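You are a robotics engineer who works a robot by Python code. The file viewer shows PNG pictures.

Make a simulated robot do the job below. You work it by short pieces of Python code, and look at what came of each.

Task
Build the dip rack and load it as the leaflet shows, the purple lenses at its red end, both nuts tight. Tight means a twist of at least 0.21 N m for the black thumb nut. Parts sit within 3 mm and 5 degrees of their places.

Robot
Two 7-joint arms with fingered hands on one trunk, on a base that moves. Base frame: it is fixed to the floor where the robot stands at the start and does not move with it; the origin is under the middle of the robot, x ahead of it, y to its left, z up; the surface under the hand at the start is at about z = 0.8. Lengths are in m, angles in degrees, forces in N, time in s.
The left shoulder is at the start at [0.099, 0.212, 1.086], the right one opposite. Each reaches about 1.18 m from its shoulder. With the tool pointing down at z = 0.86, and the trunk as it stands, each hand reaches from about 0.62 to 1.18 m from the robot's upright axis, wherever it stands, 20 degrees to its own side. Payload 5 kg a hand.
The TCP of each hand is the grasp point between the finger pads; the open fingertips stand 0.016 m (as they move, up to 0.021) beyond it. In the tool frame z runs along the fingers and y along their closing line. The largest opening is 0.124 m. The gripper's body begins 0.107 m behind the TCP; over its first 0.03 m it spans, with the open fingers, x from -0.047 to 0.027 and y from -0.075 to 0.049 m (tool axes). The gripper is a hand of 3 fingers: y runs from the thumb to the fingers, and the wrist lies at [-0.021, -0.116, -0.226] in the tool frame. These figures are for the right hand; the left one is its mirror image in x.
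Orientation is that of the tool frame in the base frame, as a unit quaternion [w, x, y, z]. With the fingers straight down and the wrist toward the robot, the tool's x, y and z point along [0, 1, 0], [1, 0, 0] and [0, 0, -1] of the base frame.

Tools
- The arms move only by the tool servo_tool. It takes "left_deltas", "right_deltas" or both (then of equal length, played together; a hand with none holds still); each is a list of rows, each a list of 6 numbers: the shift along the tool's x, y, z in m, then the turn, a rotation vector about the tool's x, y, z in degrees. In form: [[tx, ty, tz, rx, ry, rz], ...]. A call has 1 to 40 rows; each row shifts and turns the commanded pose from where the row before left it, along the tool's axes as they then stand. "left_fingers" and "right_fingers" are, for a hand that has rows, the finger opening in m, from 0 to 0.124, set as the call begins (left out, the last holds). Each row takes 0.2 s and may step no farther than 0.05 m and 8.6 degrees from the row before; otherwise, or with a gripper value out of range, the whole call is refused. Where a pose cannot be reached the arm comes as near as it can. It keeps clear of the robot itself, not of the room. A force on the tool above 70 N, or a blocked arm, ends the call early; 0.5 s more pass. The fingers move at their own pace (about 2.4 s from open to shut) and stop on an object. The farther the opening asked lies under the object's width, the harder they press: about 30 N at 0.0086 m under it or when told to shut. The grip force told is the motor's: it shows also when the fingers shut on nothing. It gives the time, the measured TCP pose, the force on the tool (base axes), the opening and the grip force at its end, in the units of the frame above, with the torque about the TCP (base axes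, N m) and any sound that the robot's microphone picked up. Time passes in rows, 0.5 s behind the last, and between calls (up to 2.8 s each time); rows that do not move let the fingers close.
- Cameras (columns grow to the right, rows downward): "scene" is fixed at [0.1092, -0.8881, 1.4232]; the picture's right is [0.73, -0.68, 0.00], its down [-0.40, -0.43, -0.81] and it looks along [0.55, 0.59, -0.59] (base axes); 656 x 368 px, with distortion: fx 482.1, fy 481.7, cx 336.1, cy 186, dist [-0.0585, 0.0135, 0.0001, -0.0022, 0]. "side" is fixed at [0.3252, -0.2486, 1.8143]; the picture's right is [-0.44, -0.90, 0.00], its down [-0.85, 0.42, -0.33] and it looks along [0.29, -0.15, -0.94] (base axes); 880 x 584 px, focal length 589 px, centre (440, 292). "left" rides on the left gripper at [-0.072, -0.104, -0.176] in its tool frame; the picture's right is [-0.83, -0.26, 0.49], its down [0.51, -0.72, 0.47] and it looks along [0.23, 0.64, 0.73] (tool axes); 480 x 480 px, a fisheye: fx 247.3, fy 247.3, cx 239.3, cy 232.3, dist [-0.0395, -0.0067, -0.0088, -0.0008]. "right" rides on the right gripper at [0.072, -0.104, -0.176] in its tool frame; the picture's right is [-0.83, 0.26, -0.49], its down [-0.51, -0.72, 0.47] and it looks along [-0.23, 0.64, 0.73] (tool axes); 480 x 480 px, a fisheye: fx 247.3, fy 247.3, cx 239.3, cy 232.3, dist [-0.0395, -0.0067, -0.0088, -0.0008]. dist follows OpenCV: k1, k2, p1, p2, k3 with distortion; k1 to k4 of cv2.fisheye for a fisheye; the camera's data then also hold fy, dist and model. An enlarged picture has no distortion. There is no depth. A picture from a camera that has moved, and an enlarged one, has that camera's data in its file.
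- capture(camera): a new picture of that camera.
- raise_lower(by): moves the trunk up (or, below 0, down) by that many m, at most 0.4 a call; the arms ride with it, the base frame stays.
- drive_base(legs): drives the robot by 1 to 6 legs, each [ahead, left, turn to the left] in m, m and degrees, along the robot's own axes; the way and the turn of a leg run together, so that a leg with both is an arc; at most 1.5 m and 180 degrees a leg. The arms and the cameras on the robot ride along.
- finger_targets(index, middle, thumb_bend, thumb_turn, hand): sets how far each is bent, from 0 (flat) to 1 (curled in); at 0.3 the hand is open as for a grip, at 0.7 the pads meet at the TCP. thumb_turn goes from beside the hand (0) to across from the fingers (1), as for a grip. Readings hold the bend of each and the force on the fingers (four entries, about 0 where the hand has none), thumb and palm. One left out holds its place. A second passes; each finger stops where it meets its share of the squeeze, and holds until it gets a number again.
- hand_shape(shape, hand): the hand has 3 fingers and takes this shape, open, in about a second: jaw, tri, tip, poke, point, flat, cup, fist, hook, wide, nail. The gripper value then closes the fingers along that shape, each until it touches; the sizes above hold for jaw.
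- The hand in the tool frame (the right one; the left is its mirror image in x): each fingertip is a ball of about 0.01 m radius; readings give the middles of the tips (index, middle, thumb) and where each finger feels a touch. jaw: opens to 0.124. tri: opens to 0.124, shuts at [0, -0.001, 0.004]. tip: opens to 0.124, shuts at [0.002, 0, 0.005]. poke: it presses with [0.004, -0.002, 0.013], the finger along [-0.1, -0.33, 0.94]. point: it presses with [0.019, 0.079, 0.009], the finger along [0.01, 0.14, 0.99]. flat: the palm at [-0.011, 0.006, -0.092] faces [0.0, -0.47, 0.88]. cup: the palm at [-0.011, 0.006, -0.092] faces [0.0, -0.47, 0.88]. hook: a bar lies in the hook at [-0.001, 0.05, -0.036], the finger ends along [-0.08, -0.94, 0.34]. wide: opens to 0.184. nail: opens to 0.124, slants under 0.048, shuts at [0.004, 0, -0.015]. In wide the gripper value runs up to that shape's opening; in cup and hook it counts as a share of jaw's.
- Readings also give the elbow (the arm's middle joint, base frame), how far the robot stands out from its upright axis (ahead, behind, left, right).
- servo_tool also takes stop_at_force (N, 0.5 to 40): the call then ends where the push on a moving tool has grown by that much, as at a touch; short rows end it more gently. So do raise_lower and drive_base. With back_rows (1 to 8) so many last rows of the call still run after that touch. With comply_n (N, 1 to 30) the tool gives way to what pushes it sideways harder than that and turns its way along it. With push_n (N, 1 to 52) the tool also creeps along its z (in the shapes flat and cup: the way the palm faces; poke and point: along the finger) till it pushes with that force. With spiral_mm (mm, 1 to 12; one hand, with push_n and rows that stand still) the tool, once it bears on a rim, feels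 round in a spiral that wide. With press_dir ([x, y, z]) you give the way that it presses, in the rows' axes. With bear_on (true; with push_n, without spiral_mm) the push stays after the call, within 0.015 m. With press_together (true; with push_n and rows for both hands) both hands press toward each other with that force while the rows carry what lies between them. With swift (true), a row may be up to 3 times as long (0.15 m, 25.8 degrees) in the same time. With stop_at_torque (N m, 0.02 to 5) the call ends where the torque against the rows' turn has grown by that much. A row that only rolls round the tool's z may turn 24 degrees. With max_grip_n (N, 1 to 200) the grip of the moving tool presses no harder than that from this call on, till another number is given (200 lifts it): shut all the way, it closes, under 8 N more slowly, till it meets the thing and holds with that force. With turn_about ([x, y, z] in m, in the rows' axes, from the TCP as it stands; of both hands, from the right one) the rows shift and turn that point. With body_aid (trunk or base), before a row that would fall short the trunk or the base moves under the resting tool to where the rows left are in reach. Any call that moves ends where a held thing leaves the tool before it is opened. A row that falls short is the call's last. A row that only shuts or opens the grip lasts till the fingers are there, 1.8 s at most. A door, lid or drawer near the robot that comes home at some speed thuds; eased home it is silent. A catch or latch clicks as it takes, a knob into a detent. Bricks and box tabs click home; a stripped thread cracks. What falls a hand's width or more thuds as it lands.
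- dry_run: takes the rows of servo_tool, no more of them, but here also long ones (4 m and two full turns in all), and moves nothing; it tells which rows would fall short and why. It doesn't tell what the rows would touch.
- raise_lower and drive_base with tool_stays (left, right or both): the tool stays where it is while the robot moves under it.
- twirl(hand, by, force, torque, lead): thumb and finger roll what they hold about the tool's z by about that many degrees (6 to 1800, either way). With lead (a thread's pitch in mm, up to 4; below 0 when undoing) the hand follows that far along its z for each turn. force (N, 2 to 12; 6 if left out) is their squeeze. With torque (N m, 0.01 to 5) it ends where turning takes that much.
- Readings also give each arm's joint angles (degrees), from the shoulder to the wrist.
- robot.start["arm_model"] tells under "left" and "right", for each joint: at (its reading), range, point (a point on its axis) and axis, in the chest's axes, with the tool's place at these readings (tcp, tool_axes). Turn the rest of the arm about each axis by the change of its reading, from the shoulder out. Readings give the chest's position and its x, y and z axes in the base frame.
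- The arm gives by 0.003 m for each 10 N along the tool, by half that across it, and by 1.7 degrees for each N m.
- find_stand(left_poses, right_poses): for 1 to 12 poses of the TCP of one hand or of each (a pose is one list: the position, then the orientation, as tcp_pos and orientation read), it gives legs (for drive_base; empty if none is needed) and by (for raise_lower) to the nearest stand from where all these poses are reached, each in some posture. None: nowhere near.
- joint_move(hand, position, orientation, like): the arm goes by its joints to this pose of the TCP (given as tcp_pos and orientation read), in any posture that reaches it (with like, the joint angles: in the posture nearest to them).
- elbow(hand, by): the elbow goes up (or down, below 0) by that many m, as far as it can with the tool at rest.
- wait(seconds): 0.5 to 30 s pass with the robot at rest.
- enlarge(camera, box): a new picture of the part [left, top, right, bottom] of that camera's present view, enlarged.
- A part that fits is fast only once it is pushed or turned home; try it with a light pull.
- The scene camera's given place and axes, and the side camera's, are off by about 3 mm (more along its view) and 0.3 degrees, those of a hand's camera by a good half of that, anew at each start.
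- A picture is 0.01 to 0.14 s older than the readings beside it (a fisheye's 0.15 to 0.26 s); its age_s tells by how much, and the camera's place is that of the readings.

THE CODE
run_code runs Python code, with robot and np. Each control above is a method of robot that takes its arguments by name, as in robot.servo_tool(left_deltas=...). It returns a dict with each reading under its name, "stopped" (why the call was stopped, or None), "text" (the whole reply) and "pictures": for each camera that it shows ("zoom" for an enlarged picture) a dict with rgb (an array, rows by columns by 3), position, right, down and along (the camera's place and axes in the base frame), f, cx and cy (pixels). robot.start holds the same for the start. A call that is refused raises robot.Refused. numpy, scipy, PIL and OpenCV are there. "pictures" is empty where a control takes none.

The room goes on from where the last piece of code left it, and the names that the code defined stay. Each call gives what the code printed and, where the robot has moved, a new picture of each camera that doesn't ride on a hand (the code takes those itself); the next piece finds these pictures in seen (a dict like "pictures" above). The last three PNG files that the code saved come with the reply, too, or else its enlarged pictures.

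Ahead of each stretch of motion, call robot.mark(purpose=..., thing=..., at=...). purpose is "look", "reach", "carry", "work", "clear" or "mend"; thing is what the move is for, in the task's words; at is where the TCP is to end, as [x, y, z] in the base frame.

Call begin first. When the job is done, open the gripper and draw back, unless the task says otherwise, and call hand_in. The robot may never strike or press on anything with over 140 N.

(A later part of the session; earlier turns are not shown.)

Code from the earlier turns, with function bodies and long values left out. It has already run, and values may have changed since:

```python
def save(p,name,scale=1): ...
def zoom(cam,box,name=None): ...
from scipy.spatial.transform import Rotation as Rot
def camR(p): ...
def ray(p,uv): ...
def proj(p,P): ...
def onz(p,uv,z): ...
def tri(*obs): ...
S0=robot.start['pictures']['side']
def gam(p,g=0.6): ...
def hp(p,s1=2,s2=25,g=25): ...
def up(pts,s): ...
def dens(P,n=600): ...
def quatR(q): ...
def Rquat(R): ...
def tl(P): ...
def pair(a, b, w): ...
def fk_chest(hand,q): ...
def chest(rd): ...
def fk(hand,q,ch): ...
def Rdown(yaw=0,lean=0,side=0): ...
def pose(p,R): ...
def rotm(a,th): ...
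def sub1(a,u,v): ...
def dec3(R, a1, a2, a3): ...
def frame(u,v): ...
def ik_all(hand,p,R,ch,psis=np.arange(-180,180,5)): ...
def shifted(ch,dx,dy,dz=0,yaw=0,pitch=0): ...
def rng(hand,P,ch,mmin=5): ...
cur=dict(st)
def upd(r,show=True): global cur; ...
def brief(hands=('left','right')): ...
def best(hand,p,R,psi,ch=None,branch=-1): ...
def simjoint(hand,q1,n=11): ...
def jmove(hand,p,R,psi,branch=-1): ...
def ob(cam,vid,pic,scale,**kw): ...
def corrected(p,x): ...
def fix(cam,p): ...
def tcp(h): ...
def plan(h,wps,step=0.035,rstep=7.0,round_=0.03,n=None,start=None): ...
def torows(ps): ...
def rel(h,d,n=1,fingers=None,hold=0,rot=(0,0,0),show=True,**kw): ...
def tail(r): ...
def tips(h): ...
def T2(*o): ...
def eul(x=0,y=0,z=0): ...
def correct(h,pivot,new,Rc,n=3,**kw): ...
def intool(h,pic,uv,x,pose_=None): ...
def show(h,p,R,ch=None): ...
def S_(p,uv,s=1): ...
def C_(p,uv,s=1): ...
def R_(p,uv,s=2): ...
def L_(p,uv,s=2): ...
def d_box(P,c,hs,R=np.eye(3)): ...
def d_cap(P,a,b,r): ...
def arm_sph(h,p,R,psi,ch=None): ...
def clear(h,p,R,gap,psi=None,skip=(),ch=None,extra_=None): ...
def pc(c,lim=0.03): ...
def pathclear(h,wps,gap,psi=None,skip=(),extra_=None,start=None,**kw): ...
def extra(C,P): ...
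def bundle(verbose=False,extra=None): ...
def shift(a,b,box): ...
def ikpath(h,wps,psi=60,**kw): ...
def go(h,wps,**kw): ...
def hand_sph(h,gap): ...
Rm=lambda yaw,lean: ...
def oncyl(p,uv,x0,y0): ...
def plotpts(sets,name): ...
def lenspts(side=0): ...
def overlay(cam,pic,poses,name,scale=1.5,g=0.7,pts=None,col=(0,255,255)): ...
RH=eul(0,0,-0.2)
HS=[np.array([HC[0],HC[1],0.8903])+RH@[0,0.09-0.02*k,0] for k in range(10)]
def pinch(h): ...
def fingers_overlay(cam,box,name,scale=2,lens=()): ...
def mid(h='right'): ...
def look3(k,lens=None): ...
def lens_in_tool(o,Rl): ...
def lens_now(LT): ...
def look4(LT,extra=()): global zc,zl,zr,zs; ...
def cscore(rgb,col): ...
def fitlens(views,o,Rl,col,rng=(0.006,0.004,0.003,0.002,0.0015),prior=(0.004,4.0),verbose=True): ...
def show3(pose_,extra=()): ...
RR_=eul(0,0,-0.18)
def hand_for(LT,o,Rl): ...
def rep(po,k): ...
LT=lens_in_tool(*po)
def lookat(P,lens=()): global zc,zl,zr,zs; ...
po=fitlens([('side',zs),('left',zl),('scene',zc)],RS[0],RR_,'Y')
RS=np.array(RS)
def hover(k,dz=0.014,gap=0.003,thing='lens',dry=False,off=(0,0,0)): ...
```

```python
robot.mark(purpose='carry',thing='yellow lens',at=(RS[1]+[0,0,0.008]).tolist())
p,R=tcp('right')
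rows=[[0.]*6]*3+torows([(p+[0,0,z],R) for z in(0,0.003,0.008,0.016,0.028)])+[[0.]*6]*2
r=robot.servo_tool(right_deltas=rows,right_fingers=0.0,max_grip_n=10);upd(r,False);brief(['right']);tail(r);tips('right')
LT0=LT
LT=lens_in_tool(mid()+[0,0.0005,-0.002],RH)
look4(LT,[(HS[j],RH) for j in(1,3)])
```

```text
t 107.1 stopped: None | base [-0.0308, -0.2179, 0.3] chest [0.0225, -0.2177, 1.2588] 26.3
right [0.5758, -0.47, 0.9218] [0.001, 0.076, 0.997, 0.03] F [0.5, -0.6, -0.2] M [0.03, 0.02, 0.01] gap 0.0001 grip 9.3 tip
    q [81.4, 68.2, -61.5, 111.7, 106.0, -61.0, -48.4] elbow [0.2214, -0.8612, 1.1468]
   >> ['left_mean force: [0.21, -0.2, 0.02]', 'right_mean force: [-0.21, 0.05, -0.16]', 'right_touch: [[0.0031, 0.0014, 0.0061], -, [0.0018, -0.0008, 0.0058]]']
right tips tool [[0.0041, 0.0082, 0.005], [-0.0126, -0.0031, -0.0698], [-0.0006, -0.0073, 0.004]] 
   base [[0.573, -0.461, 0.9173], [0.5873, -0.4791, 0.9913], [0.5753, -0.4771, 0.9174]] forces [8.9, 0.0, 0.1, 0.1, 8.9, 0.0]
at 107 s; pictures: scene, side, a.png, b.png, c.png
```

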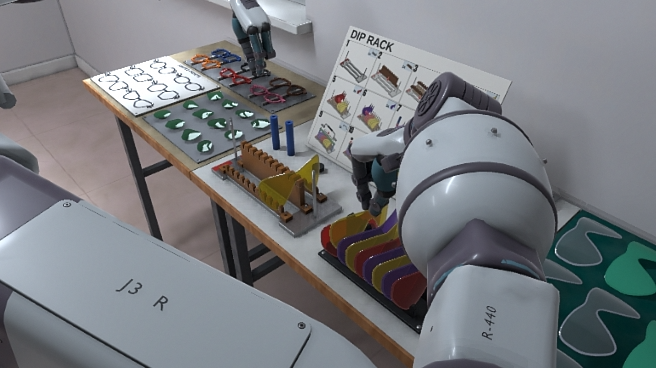

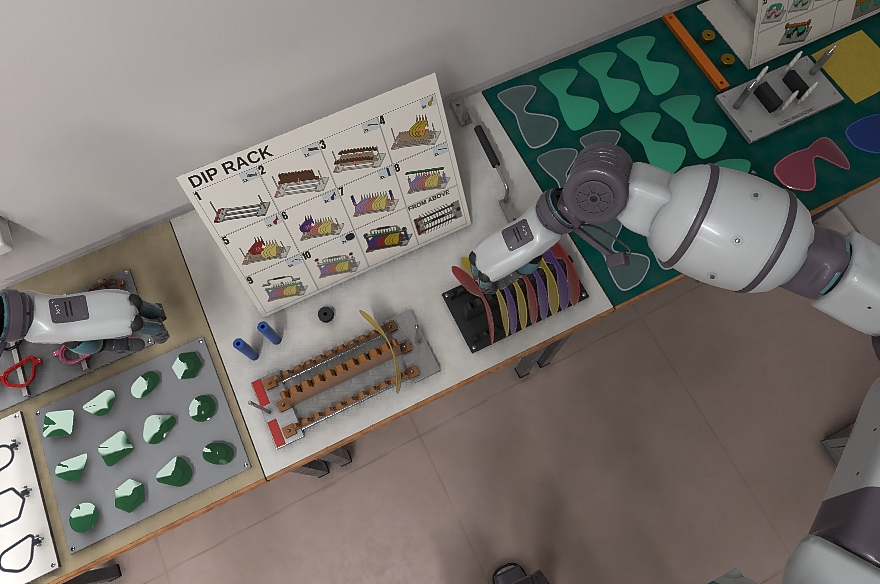

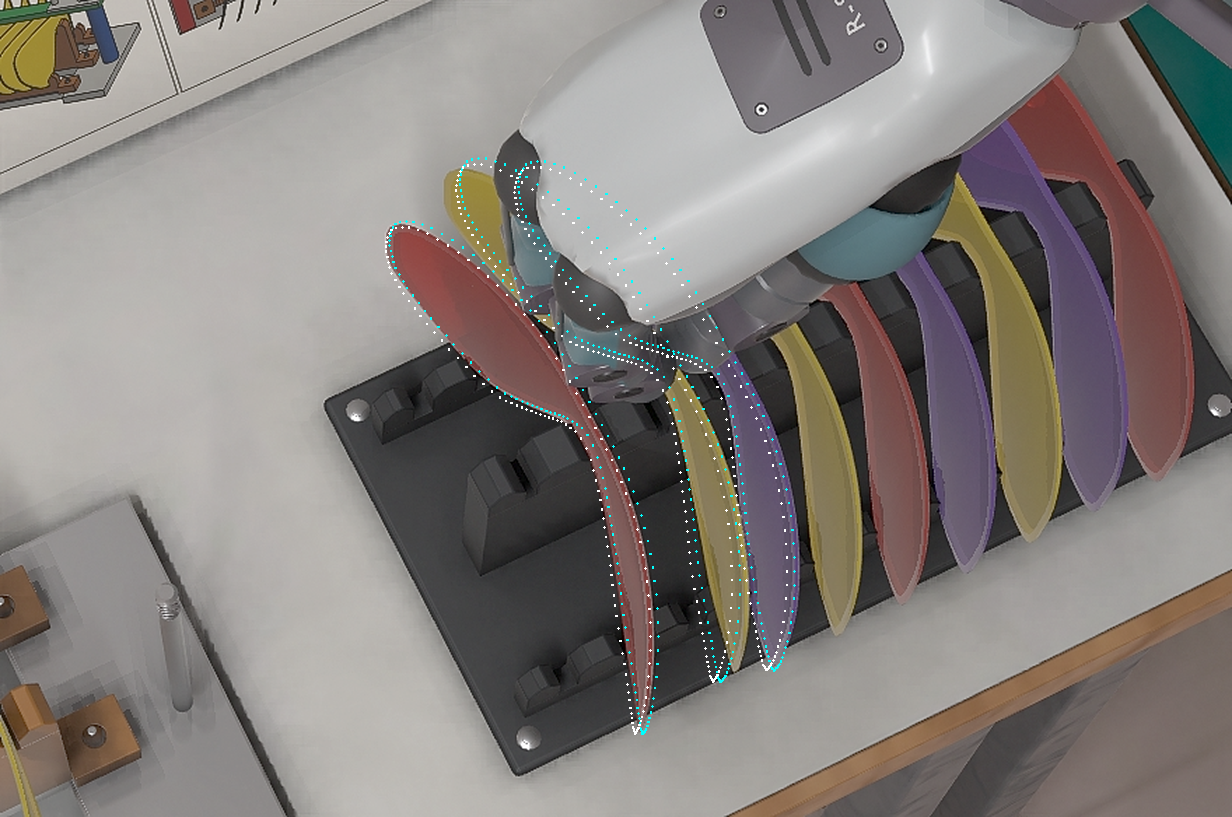

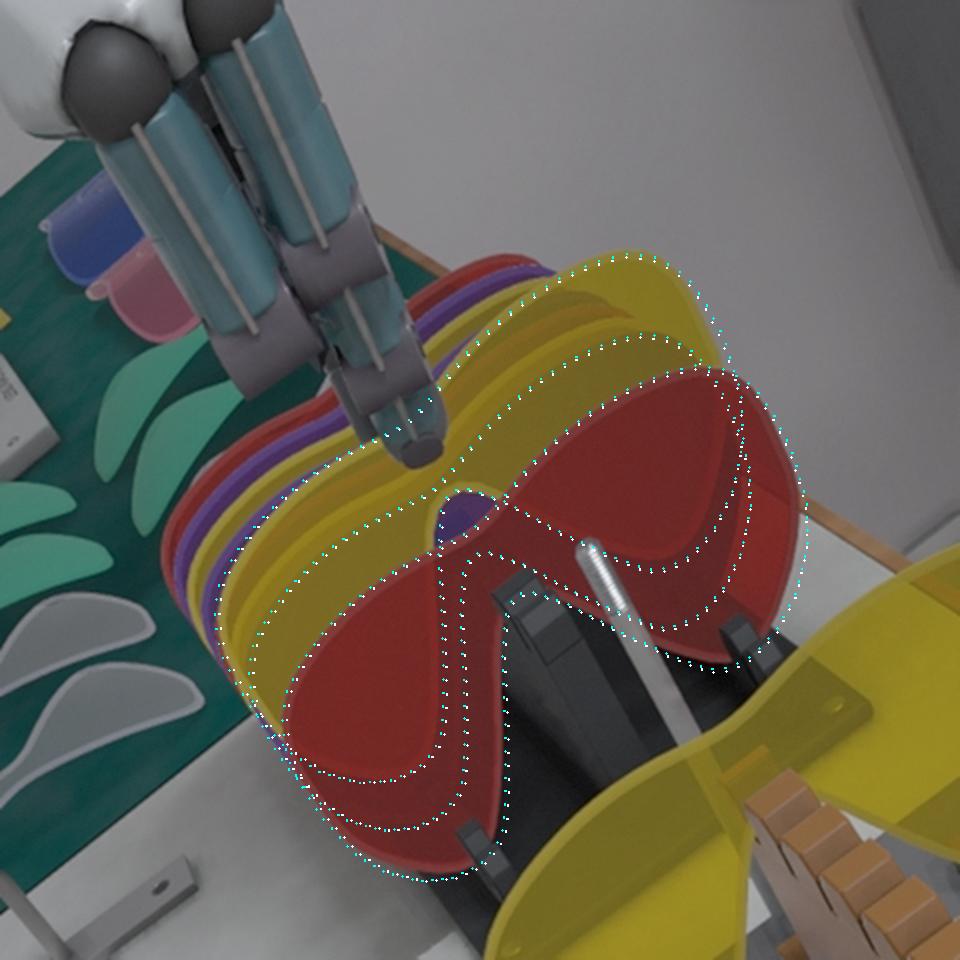

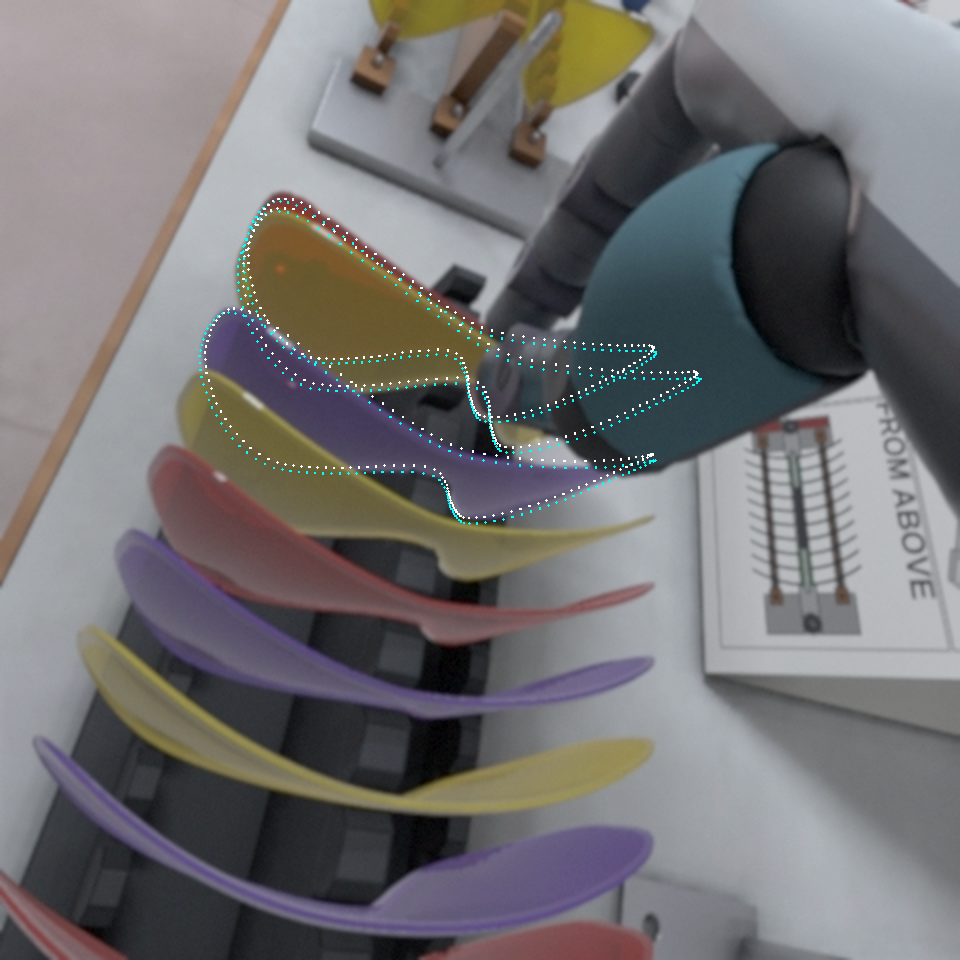

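```python
o,Rl=lens_now(LT);LT=lens_in_tool(o,Rot.from_euler('z',2.5,degrees=True).as_matrix()@Rl)
def carry(k,LT,dz=0.025,dry=False):
    o,Rl=lens_now(LT);p,R=tcp('right')
    top=0.996
    w1=(p+[0,0,top-o[2]],R);w2=hand_for(LT,[RS[k][0],RS[k][1],top],RR_);w3=hand_for(LT,RS[k]+[0,0,dz],RR_)
    return go('right',[w1,w2,w3],step=0.03,round_=0.012,hold=2,dry=dry)
def measure(k,col,extra=()):
    global po,LT
    look4(LT,extra)
    po=fitlens([('side',zs),('left',zl),('right',zr),('scene',zc)],*lens_now(LT),col);rep(po,k);show3(po,extra)
    LT=lens_in_tool(*po);print('LT',(LT[0]*1000).round(1))
carry(1,LT,dry=True)
carry(1,LT);tips('right')
measure(1,'Y')
```

```text
16 every row is in reach
right fingertips at the last pose, as now bent (base frame): [[0.573, -0.246, 0.924], [0.587, -0.265, 0.999], [0.574, -0.263, 0.924]]
t 110.6 stopped: None | base [-0.0308, -0.218, 0.3] chest [0.0225, -0.2178, 1.2589] 26.3
right [0.5761, -0.2559, 0.9301] [0.001, 0.099, 0.995, 0.03] F [-0.6, -0.5, 0.0] M [0.01, 0.0, -0.01] gap 0.0001 grip 10.0 tip
    q [87.7, 48.5, -68.3, 116.8, 84.7, -58.9, -17.3] elbow [0.3479, -0.7604, 1.0999]
   >> ['left_mean force: [0.1, -0.18, 0.12]', 'right_mean force: [0.18, 0.25, -0.6]', 'right_touch: [[0.0033, 0.0005, 0.0061], -, [0.002, -0.0011, 0.0058]]']
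right tips tool [[0.0041, 0.0082, 0.005], [-0.0139, -0.0031, -0.0707], [-0.0004, -0.0091, 0.0028]] 
   base [[0.5737, -0.2468, 0.9256], [0.5886, -0.2659, 1.0004], [0.5747, -0.2647, 0.9268]] forces [9.4, 0.1, 0.1, 0.0, 9.1, 0.0]
fit n [ 87 106  79 128] med mm [0.31, 0.39, 0.62, 0.67] shift [-0.8  2.   0.1] rot [-1.4  0.9  0.7]
vs slot 1 mm [ 1.5  1.1 27.8] rot [-1.4  1.   0.6]
LT [2.6 1.1 6.2]
at 111 s; pictures: scene, side, a.png, b.png, c.png
```

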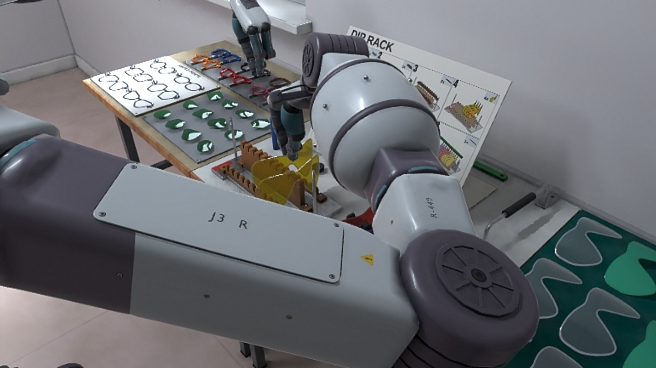

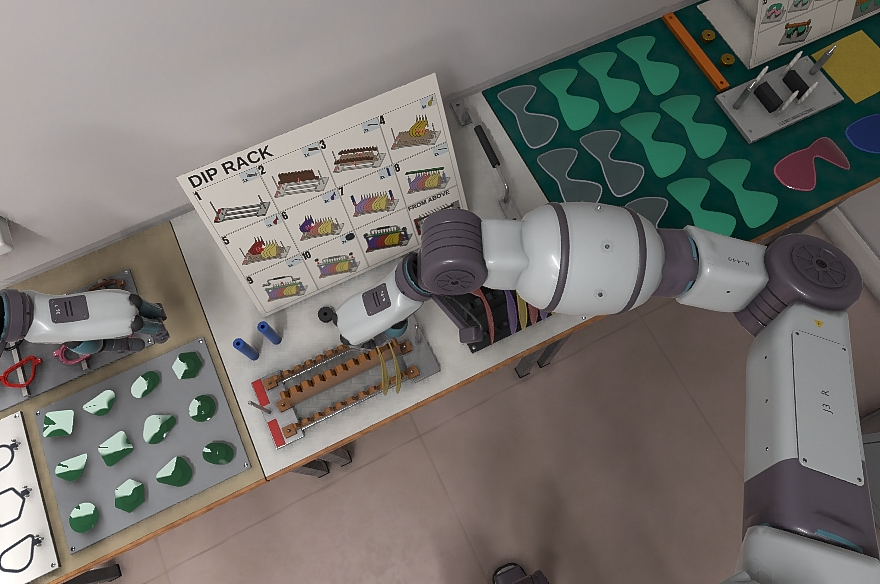

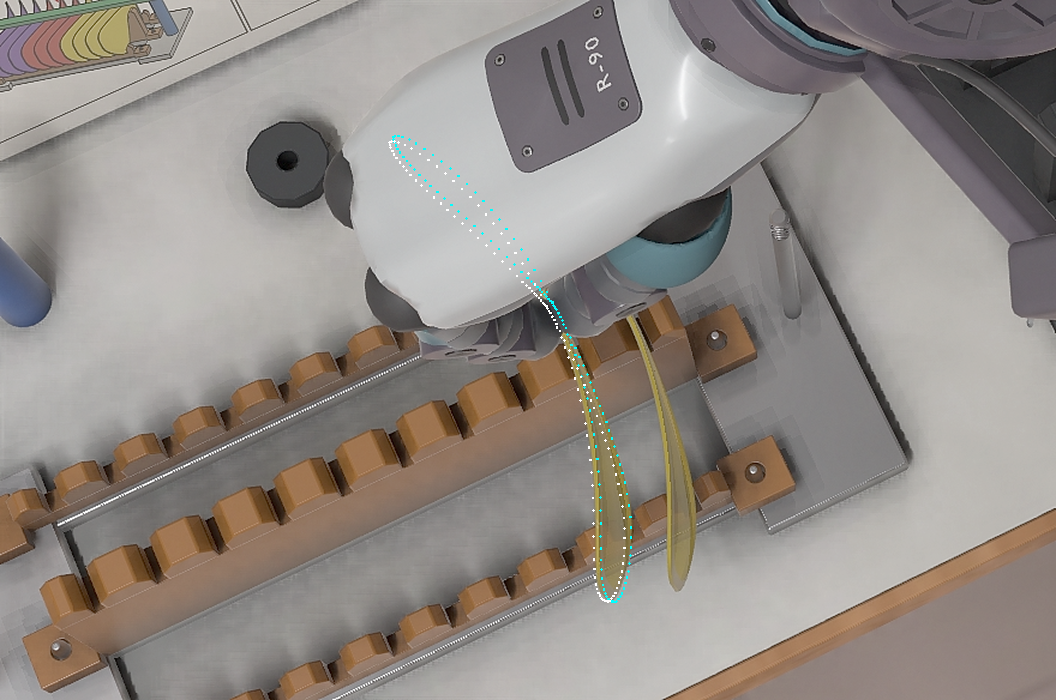

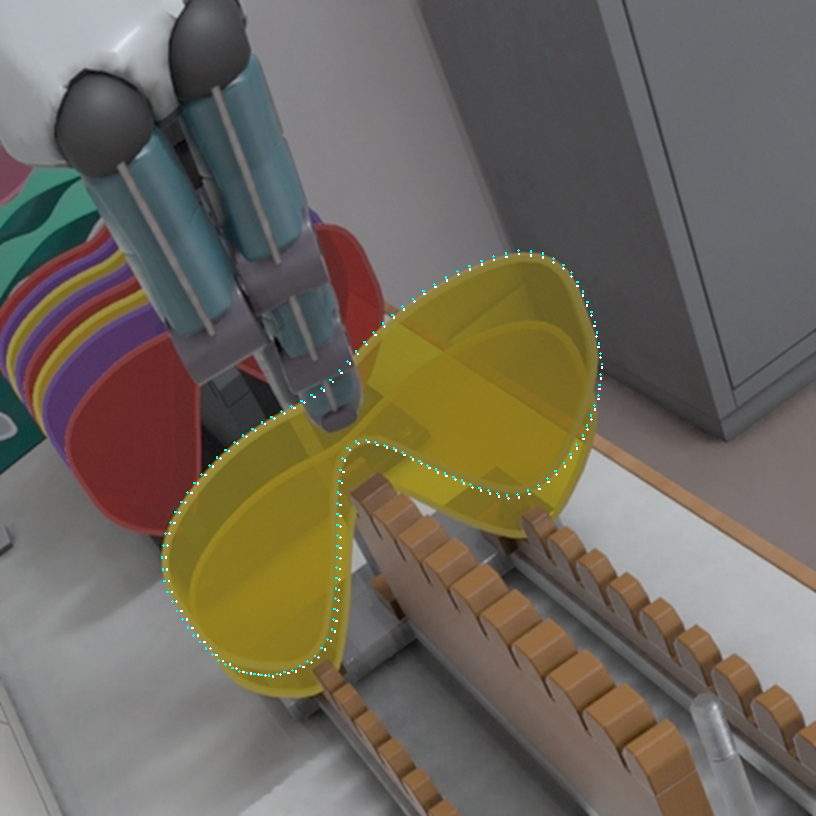

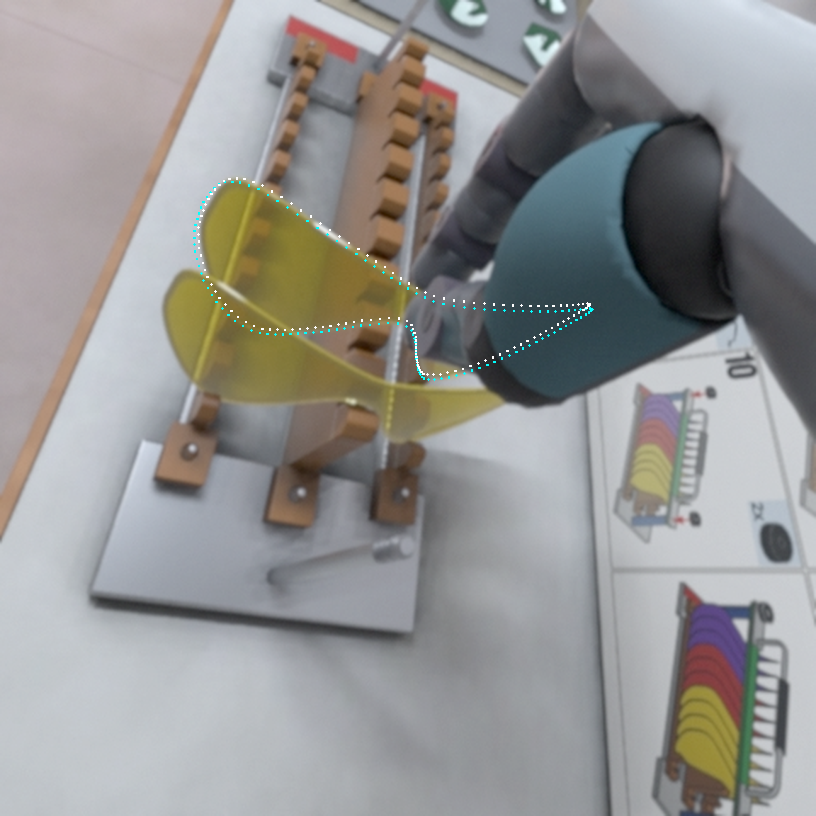

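```python
def place(k,dz=0.002):
    pt,Rt=hand_for(LT,RS[k]+[0,0,dz],RR_)
    return go('right',[(pt+[0,0,0.013],Rt),(pt,Rt)],n=6,stop_at_force=2.5,hold=2,round_=0.002)
place(1);tips('right')
measure(1,'Y')
```

```text
t 112.4 stopped: None | base [-0.0308, -0.218, 0.3] chest [0.0225, -0.2177, 1.2589] 26.3
right [0.5739, -0.2546, 0.9038] [0.011, 0.104, 0.994, 0.043] F [1.3, -0.2, -0.9] M [0.01, 0.0, 0.01] gap 0.0001 grip 9.9 tip
    q [84.7, 49.4, -68.6, 117.1, 82.1, -55.4, -18.3] elbow [0.3327, -0.7702, 1.0855]
   >> ['left_mean force: [-0.06, -0.26, 0.34]', 'right_mean force: [0.07, 0.15, -0.37]', 'right_touch: [[0.002, 0.0012, 0.0058], -, [0.0021, -0.0014, 0.0062]]']
right tips tool [[0.0033, 0.0075, 0.0046], [-0.0139, -0.0031, -0.0707], [0.0008, -0.0088, 0.0031]] 
   base [[0.5724, -0.2462, 0.8998], [0.5847, -0.2664, 0.9741], [0.5714, -0.2628, 0.8999]] forces [9.9, 0.0, 0.1, 0.1, 9.8, 0.0]
fit n [ 84 132  59 106] med mm [0.3, 0.38, 0.49, 1.0] shift [ 0.4 -3.6  0.6] rot [-0.1  0.1 -1.6]
vs slot 1 mm [-0.2 -1.   2.1] rot [-0.1 -0.2 -1.7]
LT [ 1.5 -2.2  5.3]
at 112 s; pictures: scene, side, a.png, b.png, c.png
```

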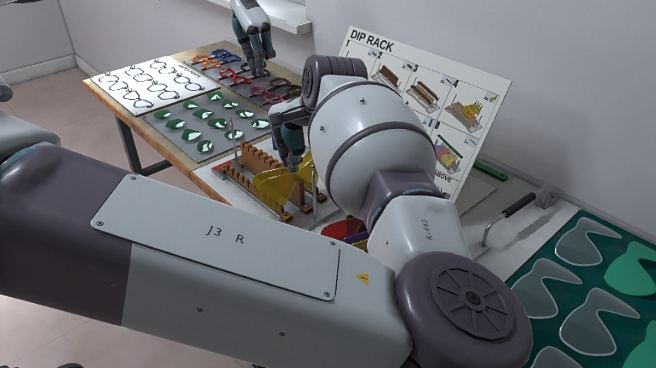

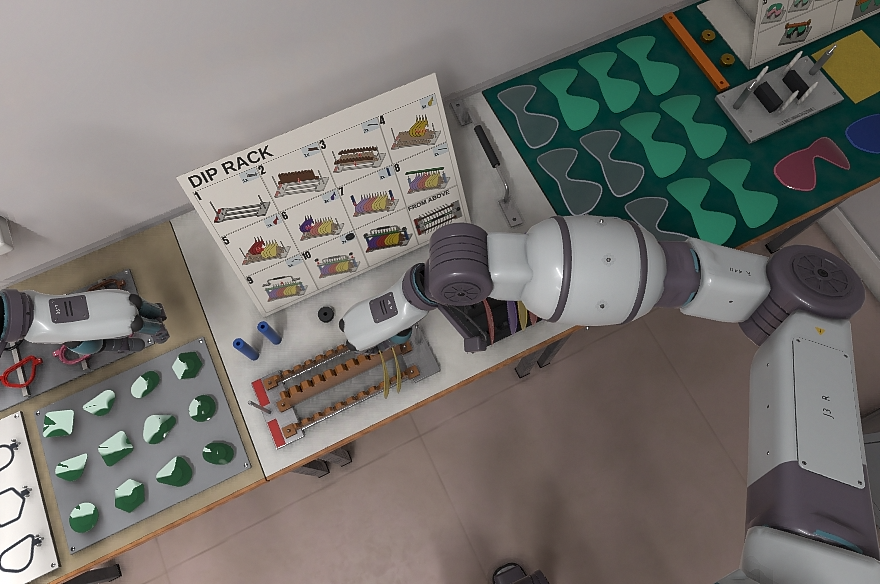

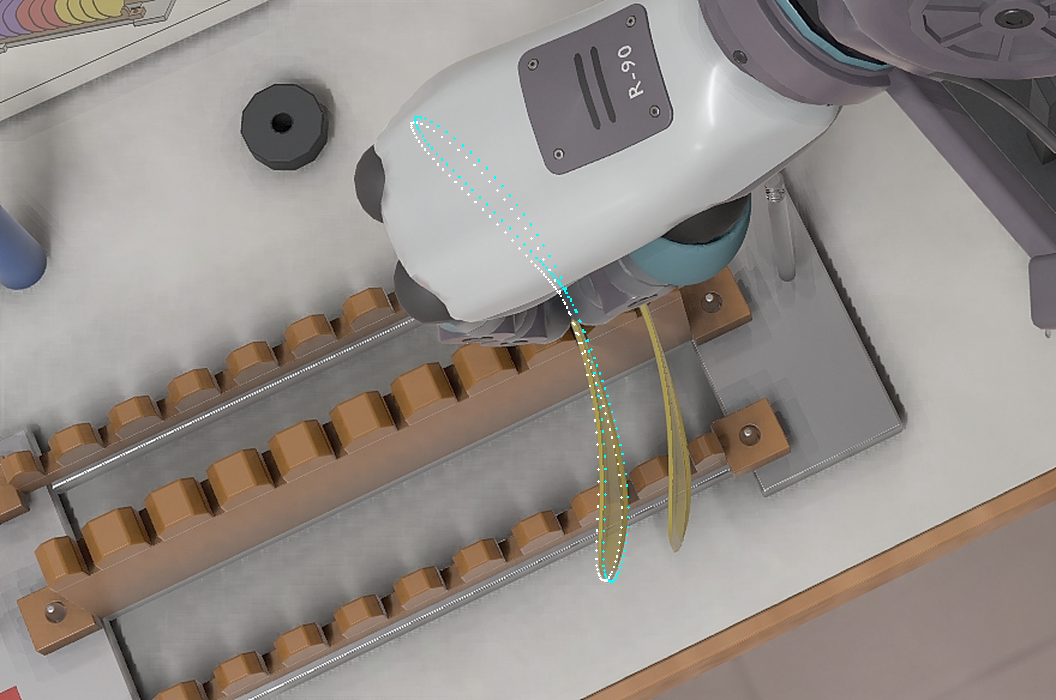

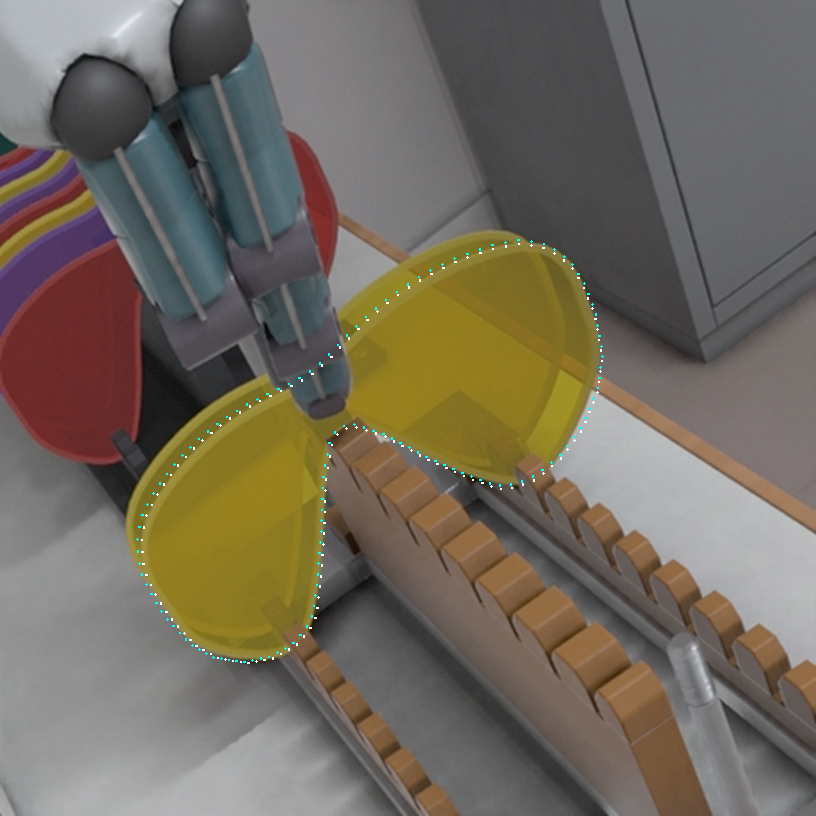

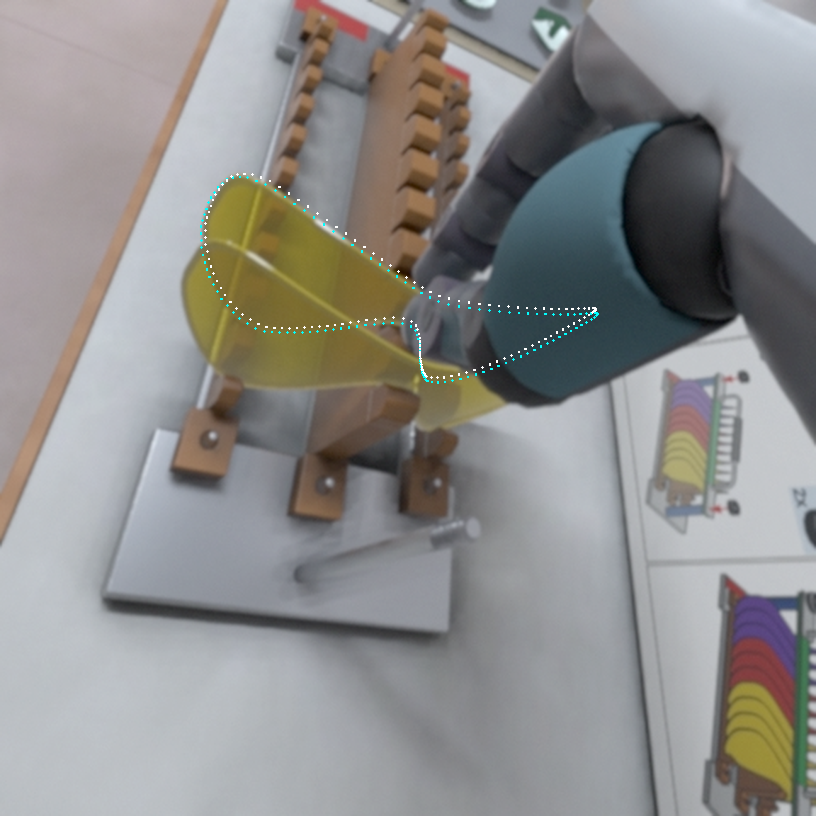

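```python
def release(thing,gap=0.0035):
    p,R=tcp('right')
    robot.mark(purpose='clear',thing=thing,at=(p+[0,0,0.02]).tolist())
    rows=[[0.]*6]*2+torows([(p,R),(p+[0,0,0.006],R),(p+[0,0,0.020],R)])
    r=robot.servo_tool(right_deltas=rows,right_fingers=gap);upd(r,False);brief(['right'])
    print('finger forces',cur['right_finger forces'])
    assert cur['right_finger_force']<1.0
def checkrack(k,col,name='d.png'):
    global zs,zc,zl
    P=RS[k]+[0,0.008,-0.035]
    u,v=proj(S0,P)[0];zs=zoom('side',[int(u-70),int(v-65),int(u+70),int(v+65)])
    Lc=robot.capture(camera='left')['pictures']['left'];u,v=proj(Lc,P)[0];w=int(0.11/np.linalg.norm(P-Lc['position'])*247)
    zl=zoom('left',[int(u-w),int(v-w),int(u+w),int(v+w)])
    q=fitlens([('side',zs),('left',zl)],RS[k]+[0,0.001,0],RR_,col,rng=(0.003,0.002,0.0015));rep(q,k);overlay('side',zs,[q],name,1.2);return q
release('yellow lens')
hover(4,thing='yellow lens',gap=None,off=(0,0.001,0))
print('mid-HS',((mid()-HS[4])*1000).round(1));tips('right')
look3(4,[(HS[j],RH) for j in(3,4,5)])
q=checkrack(1,'Y')
```

```text
t 114.4 stopped: None | base [-0.0308, -0.2179, 0.3] chest [0.0225, -0.2177, 1.2588] 26.3
right [0.5718, -0.2564, 0.9231] [0.012, 0.103, 0.994, 0.042] F [-0.2, -0.9, -0.1] M [0.0, 0.01, -0.01] gap 0.0037 grip 0.1 tip
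    q [86.6, 49.7, -68.5, 118.1, 83.2, -56.3, -17.1] elbow [0.3378, -0.7692, 1.095]
finger forces [0.1, 0.0, 0.0, 0.0, 0.1, 0.1]
t 117.5 stopped: None | base [-0.0308, -0.218, 0.3] chest [0.0222, -0.2165, 1.2561] 26.5
right [0.5798, -0.5076, 0.9063] [-0.001, 0.08, 0.996, 0.033] F [-0.4, -0.6, 0.8] M [0.04, -0.02, -0.01] gap 0.0037 grip 0.0 tip
    q [80.6, 70.8, -62.2, 108.9, 109.6, -60.6, -54.3] elbow [0.2026, -0.8688, 1.1503]
   >> ['left_mean force: [0.09, 0.06, -0.38]', 'right_mean force: [0.37, 0.02, -0.41]']
mid-HS [ 2.9  1.7 11.8]
right tips tool [[0.0029, 0.0116, 0.0045], [-0.0125, -0.004, -0.0565], [0.0004, -0.013, 0.0038]] 
   base [[0.5788, -0.4954, 0.9026], [0.5913, -0.5173, 0.9623], [0.5773, -0.5201, 0.9017]] forces [0.1, 0.0, 0.0, 0.0, 0.0, 0.0]
fit n [187 122] med mm [0.24, 0.43] shift [ 0.3 -0.1  1.1] rot [-1.2  0.3 -0.4]
vs slot 1 mm [0.3 0.9 1.1] rot [-1.2  0.3 -0.4]
at 118 s; pictures: scene, side, b.png, c.png, d.png
```

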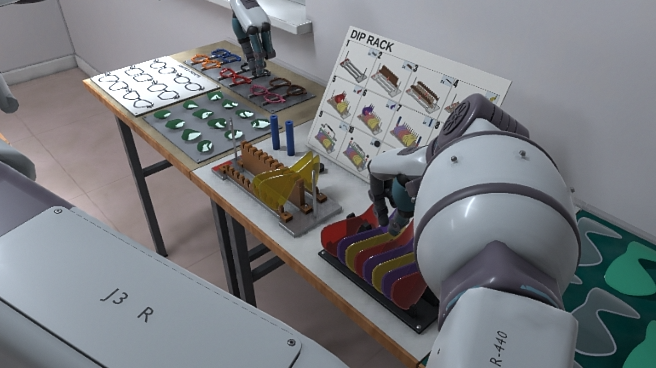

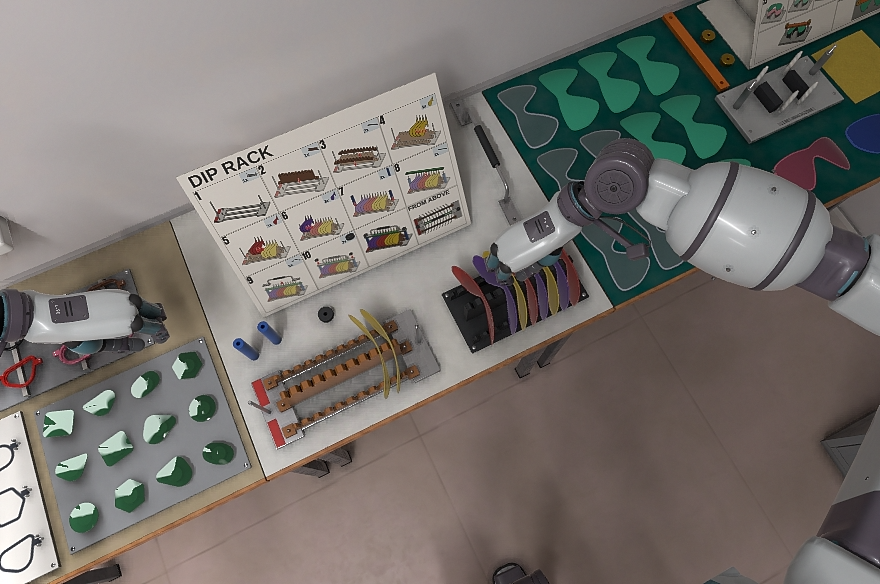

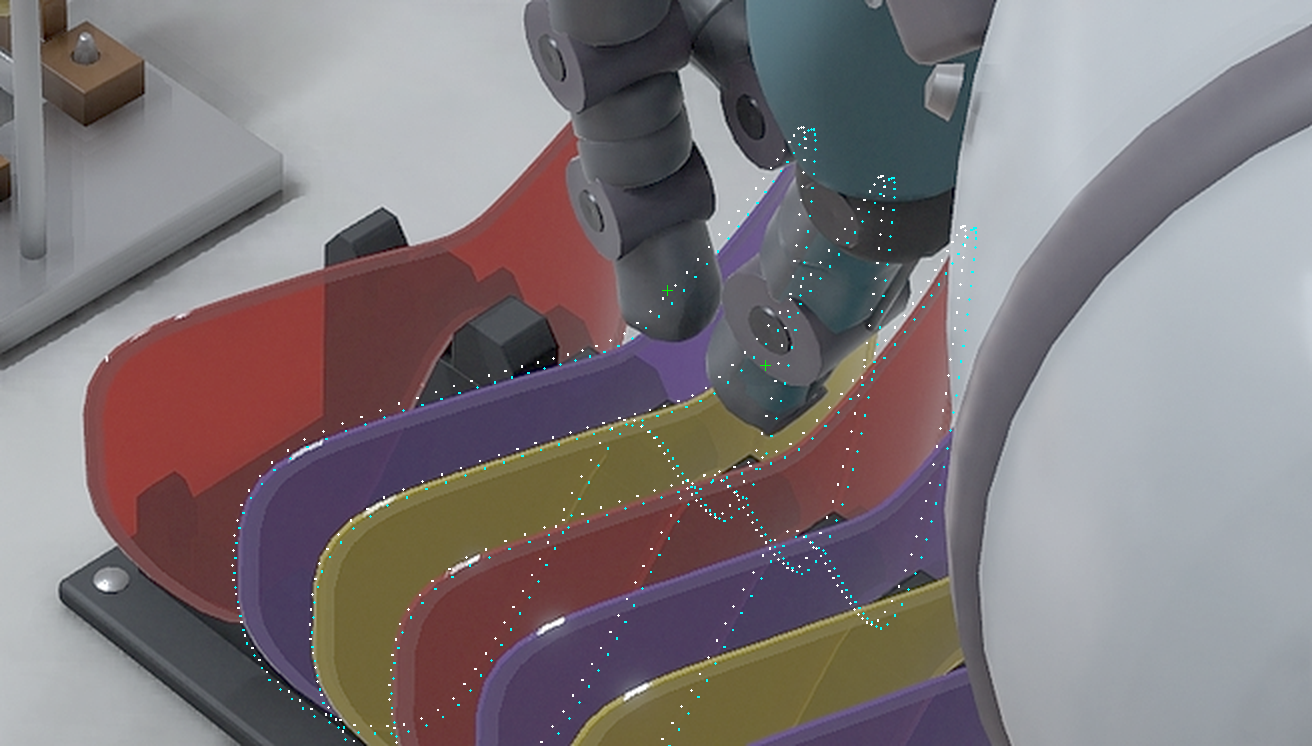

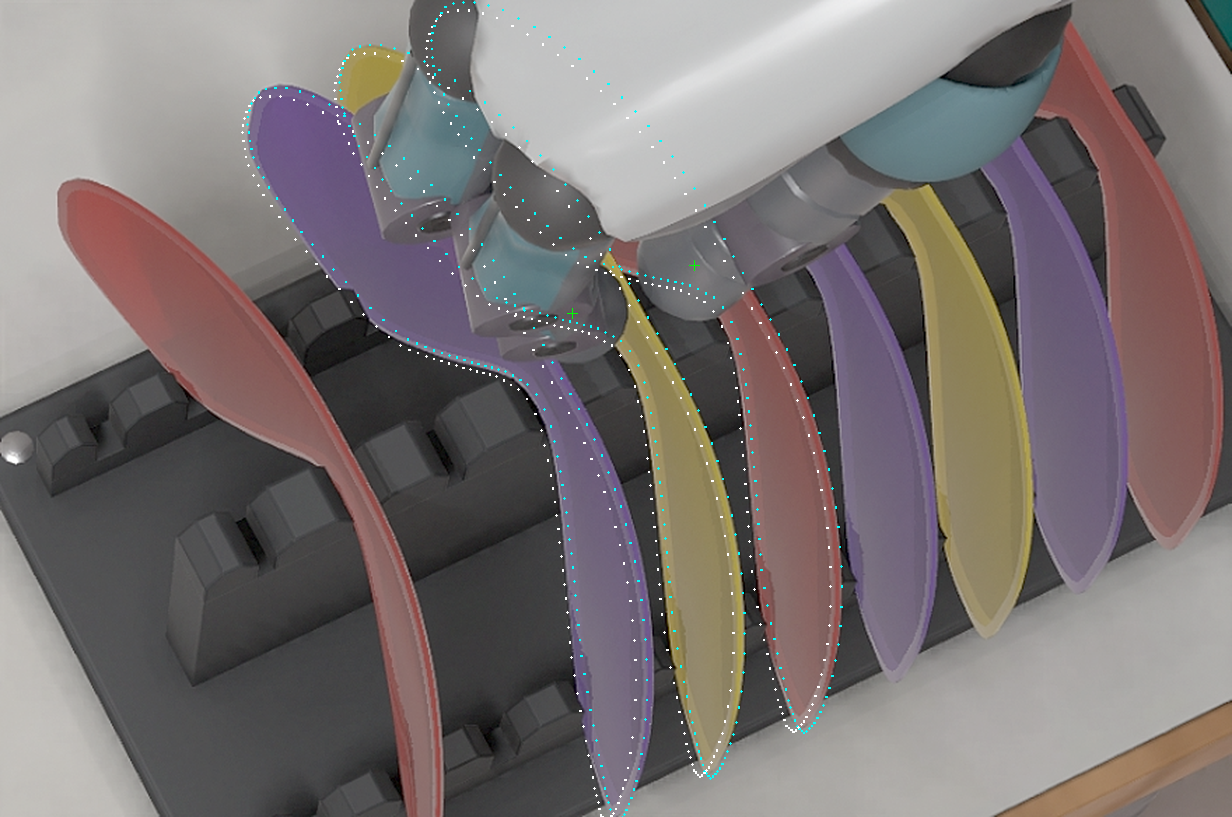

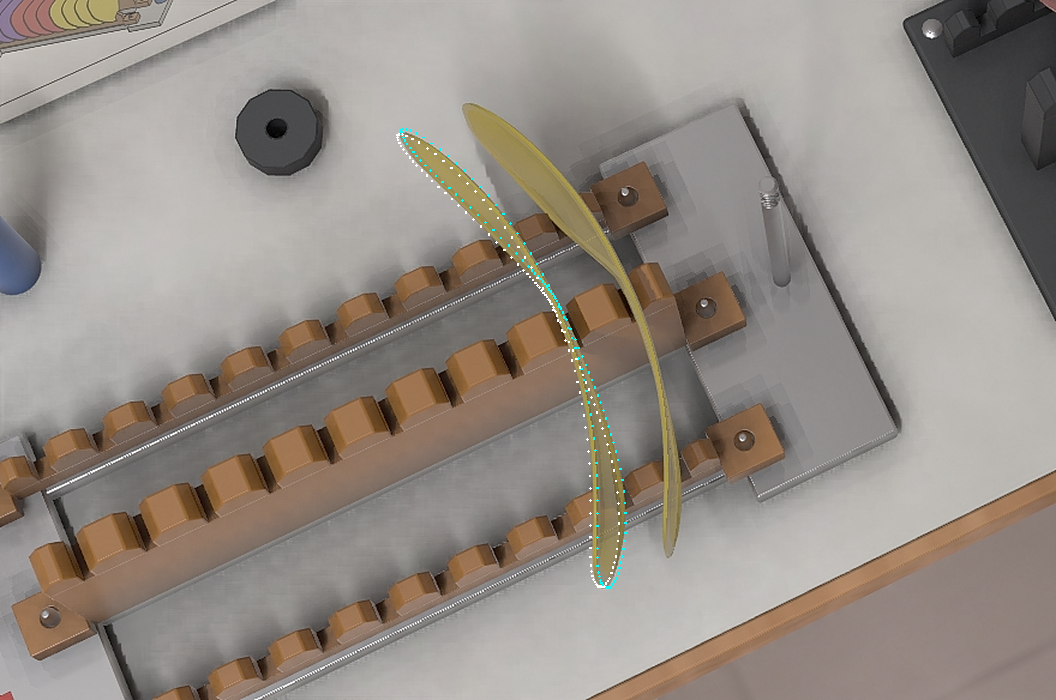

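```python
q0=fitlens([('side',zs),('left',zl)],RS[0]+[0,-0.002,0],eul(3,0,0)@RR_,'Y',rng=(0.003,0.002,0.0015));rep(q0,0);overlay('side',zs,[q0],'d.png',1.2)
def sink(k,dx=0,dy=0,h=5.0):
    p,R=tcp('right');dz=(HS[k][2]+h/1000)-mid()[2]
    ps=[(p,R),(p+[dx,dy,-0.0005],R)]+[(p+[dx,dy+0.0008*j/3,dz*j/3],R) for j in(1,2,3)]
    r=robot.servo_tool(right_deltas=torows(ps),stop_at_force=3.0);upd(r,False);brief(['right']);tail(r)
    print('mid-HS',((mid()-HS[k])*1000).round(1),cur['right_finger forces'])
sink(4,-0.0022,-0.0024,h=5.5)
```

```text
fit n [188 104] med mm [0.2, 0.23] shift [-0.5  0.8 -0.1] rot [-1.7 -0.2 -0.4]
vs slot 0 mm [-0.5 -1.2 -0.1] rot [ 1.3 -0.2 -0.4]
t 118.8 stopped: None | base [-0.0308, -0.218, 0.3] chest [0.0221, -0.2164, 1.2561] 26.5
right [0.5773, -0.5089, 0.9013] [-0.001, 0.08, 0.996, 0.033] F [-0.6, -0.2, 1.3] M [0.02, -0.02, -0.01] gap 0.0037 grip 0.1 tip
    q [79.9, 71.1, -62.3, 109.2, 109.6, -60.0, -54.8] elbow [0.1993, -0.8726, 1.151]
   >> ['right_touch: [[0.0062, 0.018, 0.0116], -, [-0.0013, -0.0217, 0.0096]]']
mid-HS [0.4 0.4 6.8] [0.8, 0.0, 0.0, 0.0, 0.4, 0.1]
at 119 s; pictures: scene, side, d.png
```

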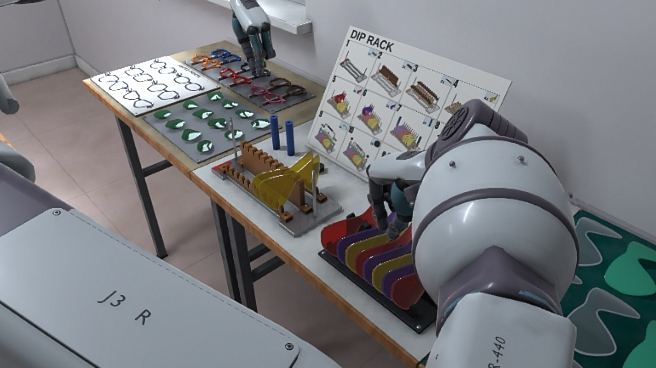

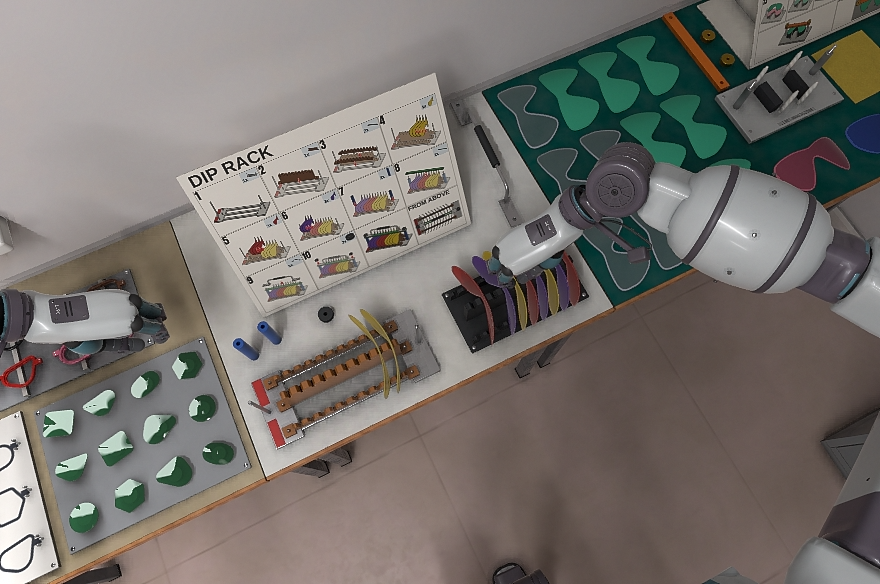

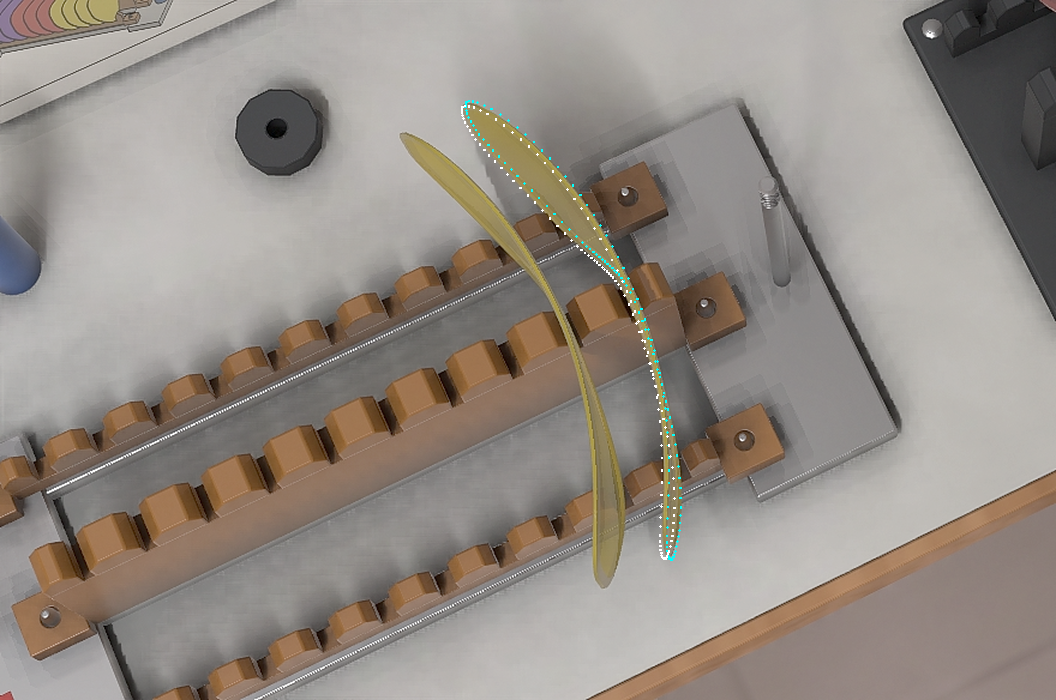

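```python
r=rel('right',[0,0,-0.0065],n=5,fingers=0.0,max_grip_n=1,hold=1)
print('mid-HS',((mid()-HS[4])*1000).round(1));tips('right')
```

```text
t 120.1 stopped: None | base [-0.0308, -0.218, 0.3] chest [0.021, -0.2167, 1.2582] 26.4
right [0.577, -0.5111, 0.8989] [0.0, 0.08, 0.996, 0.033] F [0.0, -1.8, 7.4] M [-0.01, -0.04, 0.02] gap 0.0002 grip 1.2 tip
    q [79.6, 71.1, -62.3, 109.0, 109.5, -59.8, -55.1] elbow [0.2003, -0.8704, 1.1466]
   >> ['right_touch: [[0.0034, 0.0038, 0.0076], -, [0.0011, -0.0007, 0.0072]]']
mid-HS [ 0.1 -1.8  4.4]
right tips tool [[0.0023, 0.009, 0.0058], [-0.013, -0.003, -0.0588], [-0.0004, -0.0087, 0.0027]] 
   base [[0.5762, -0.5015, 0.8937], [0.589, -0.52, 0.9573], [0.576, -0.5196, 0.8956]] forces [3.8, 0.0, 0.0, 0.1, 4.9, 0.0]
at 120 s; pictures: scene, side
```

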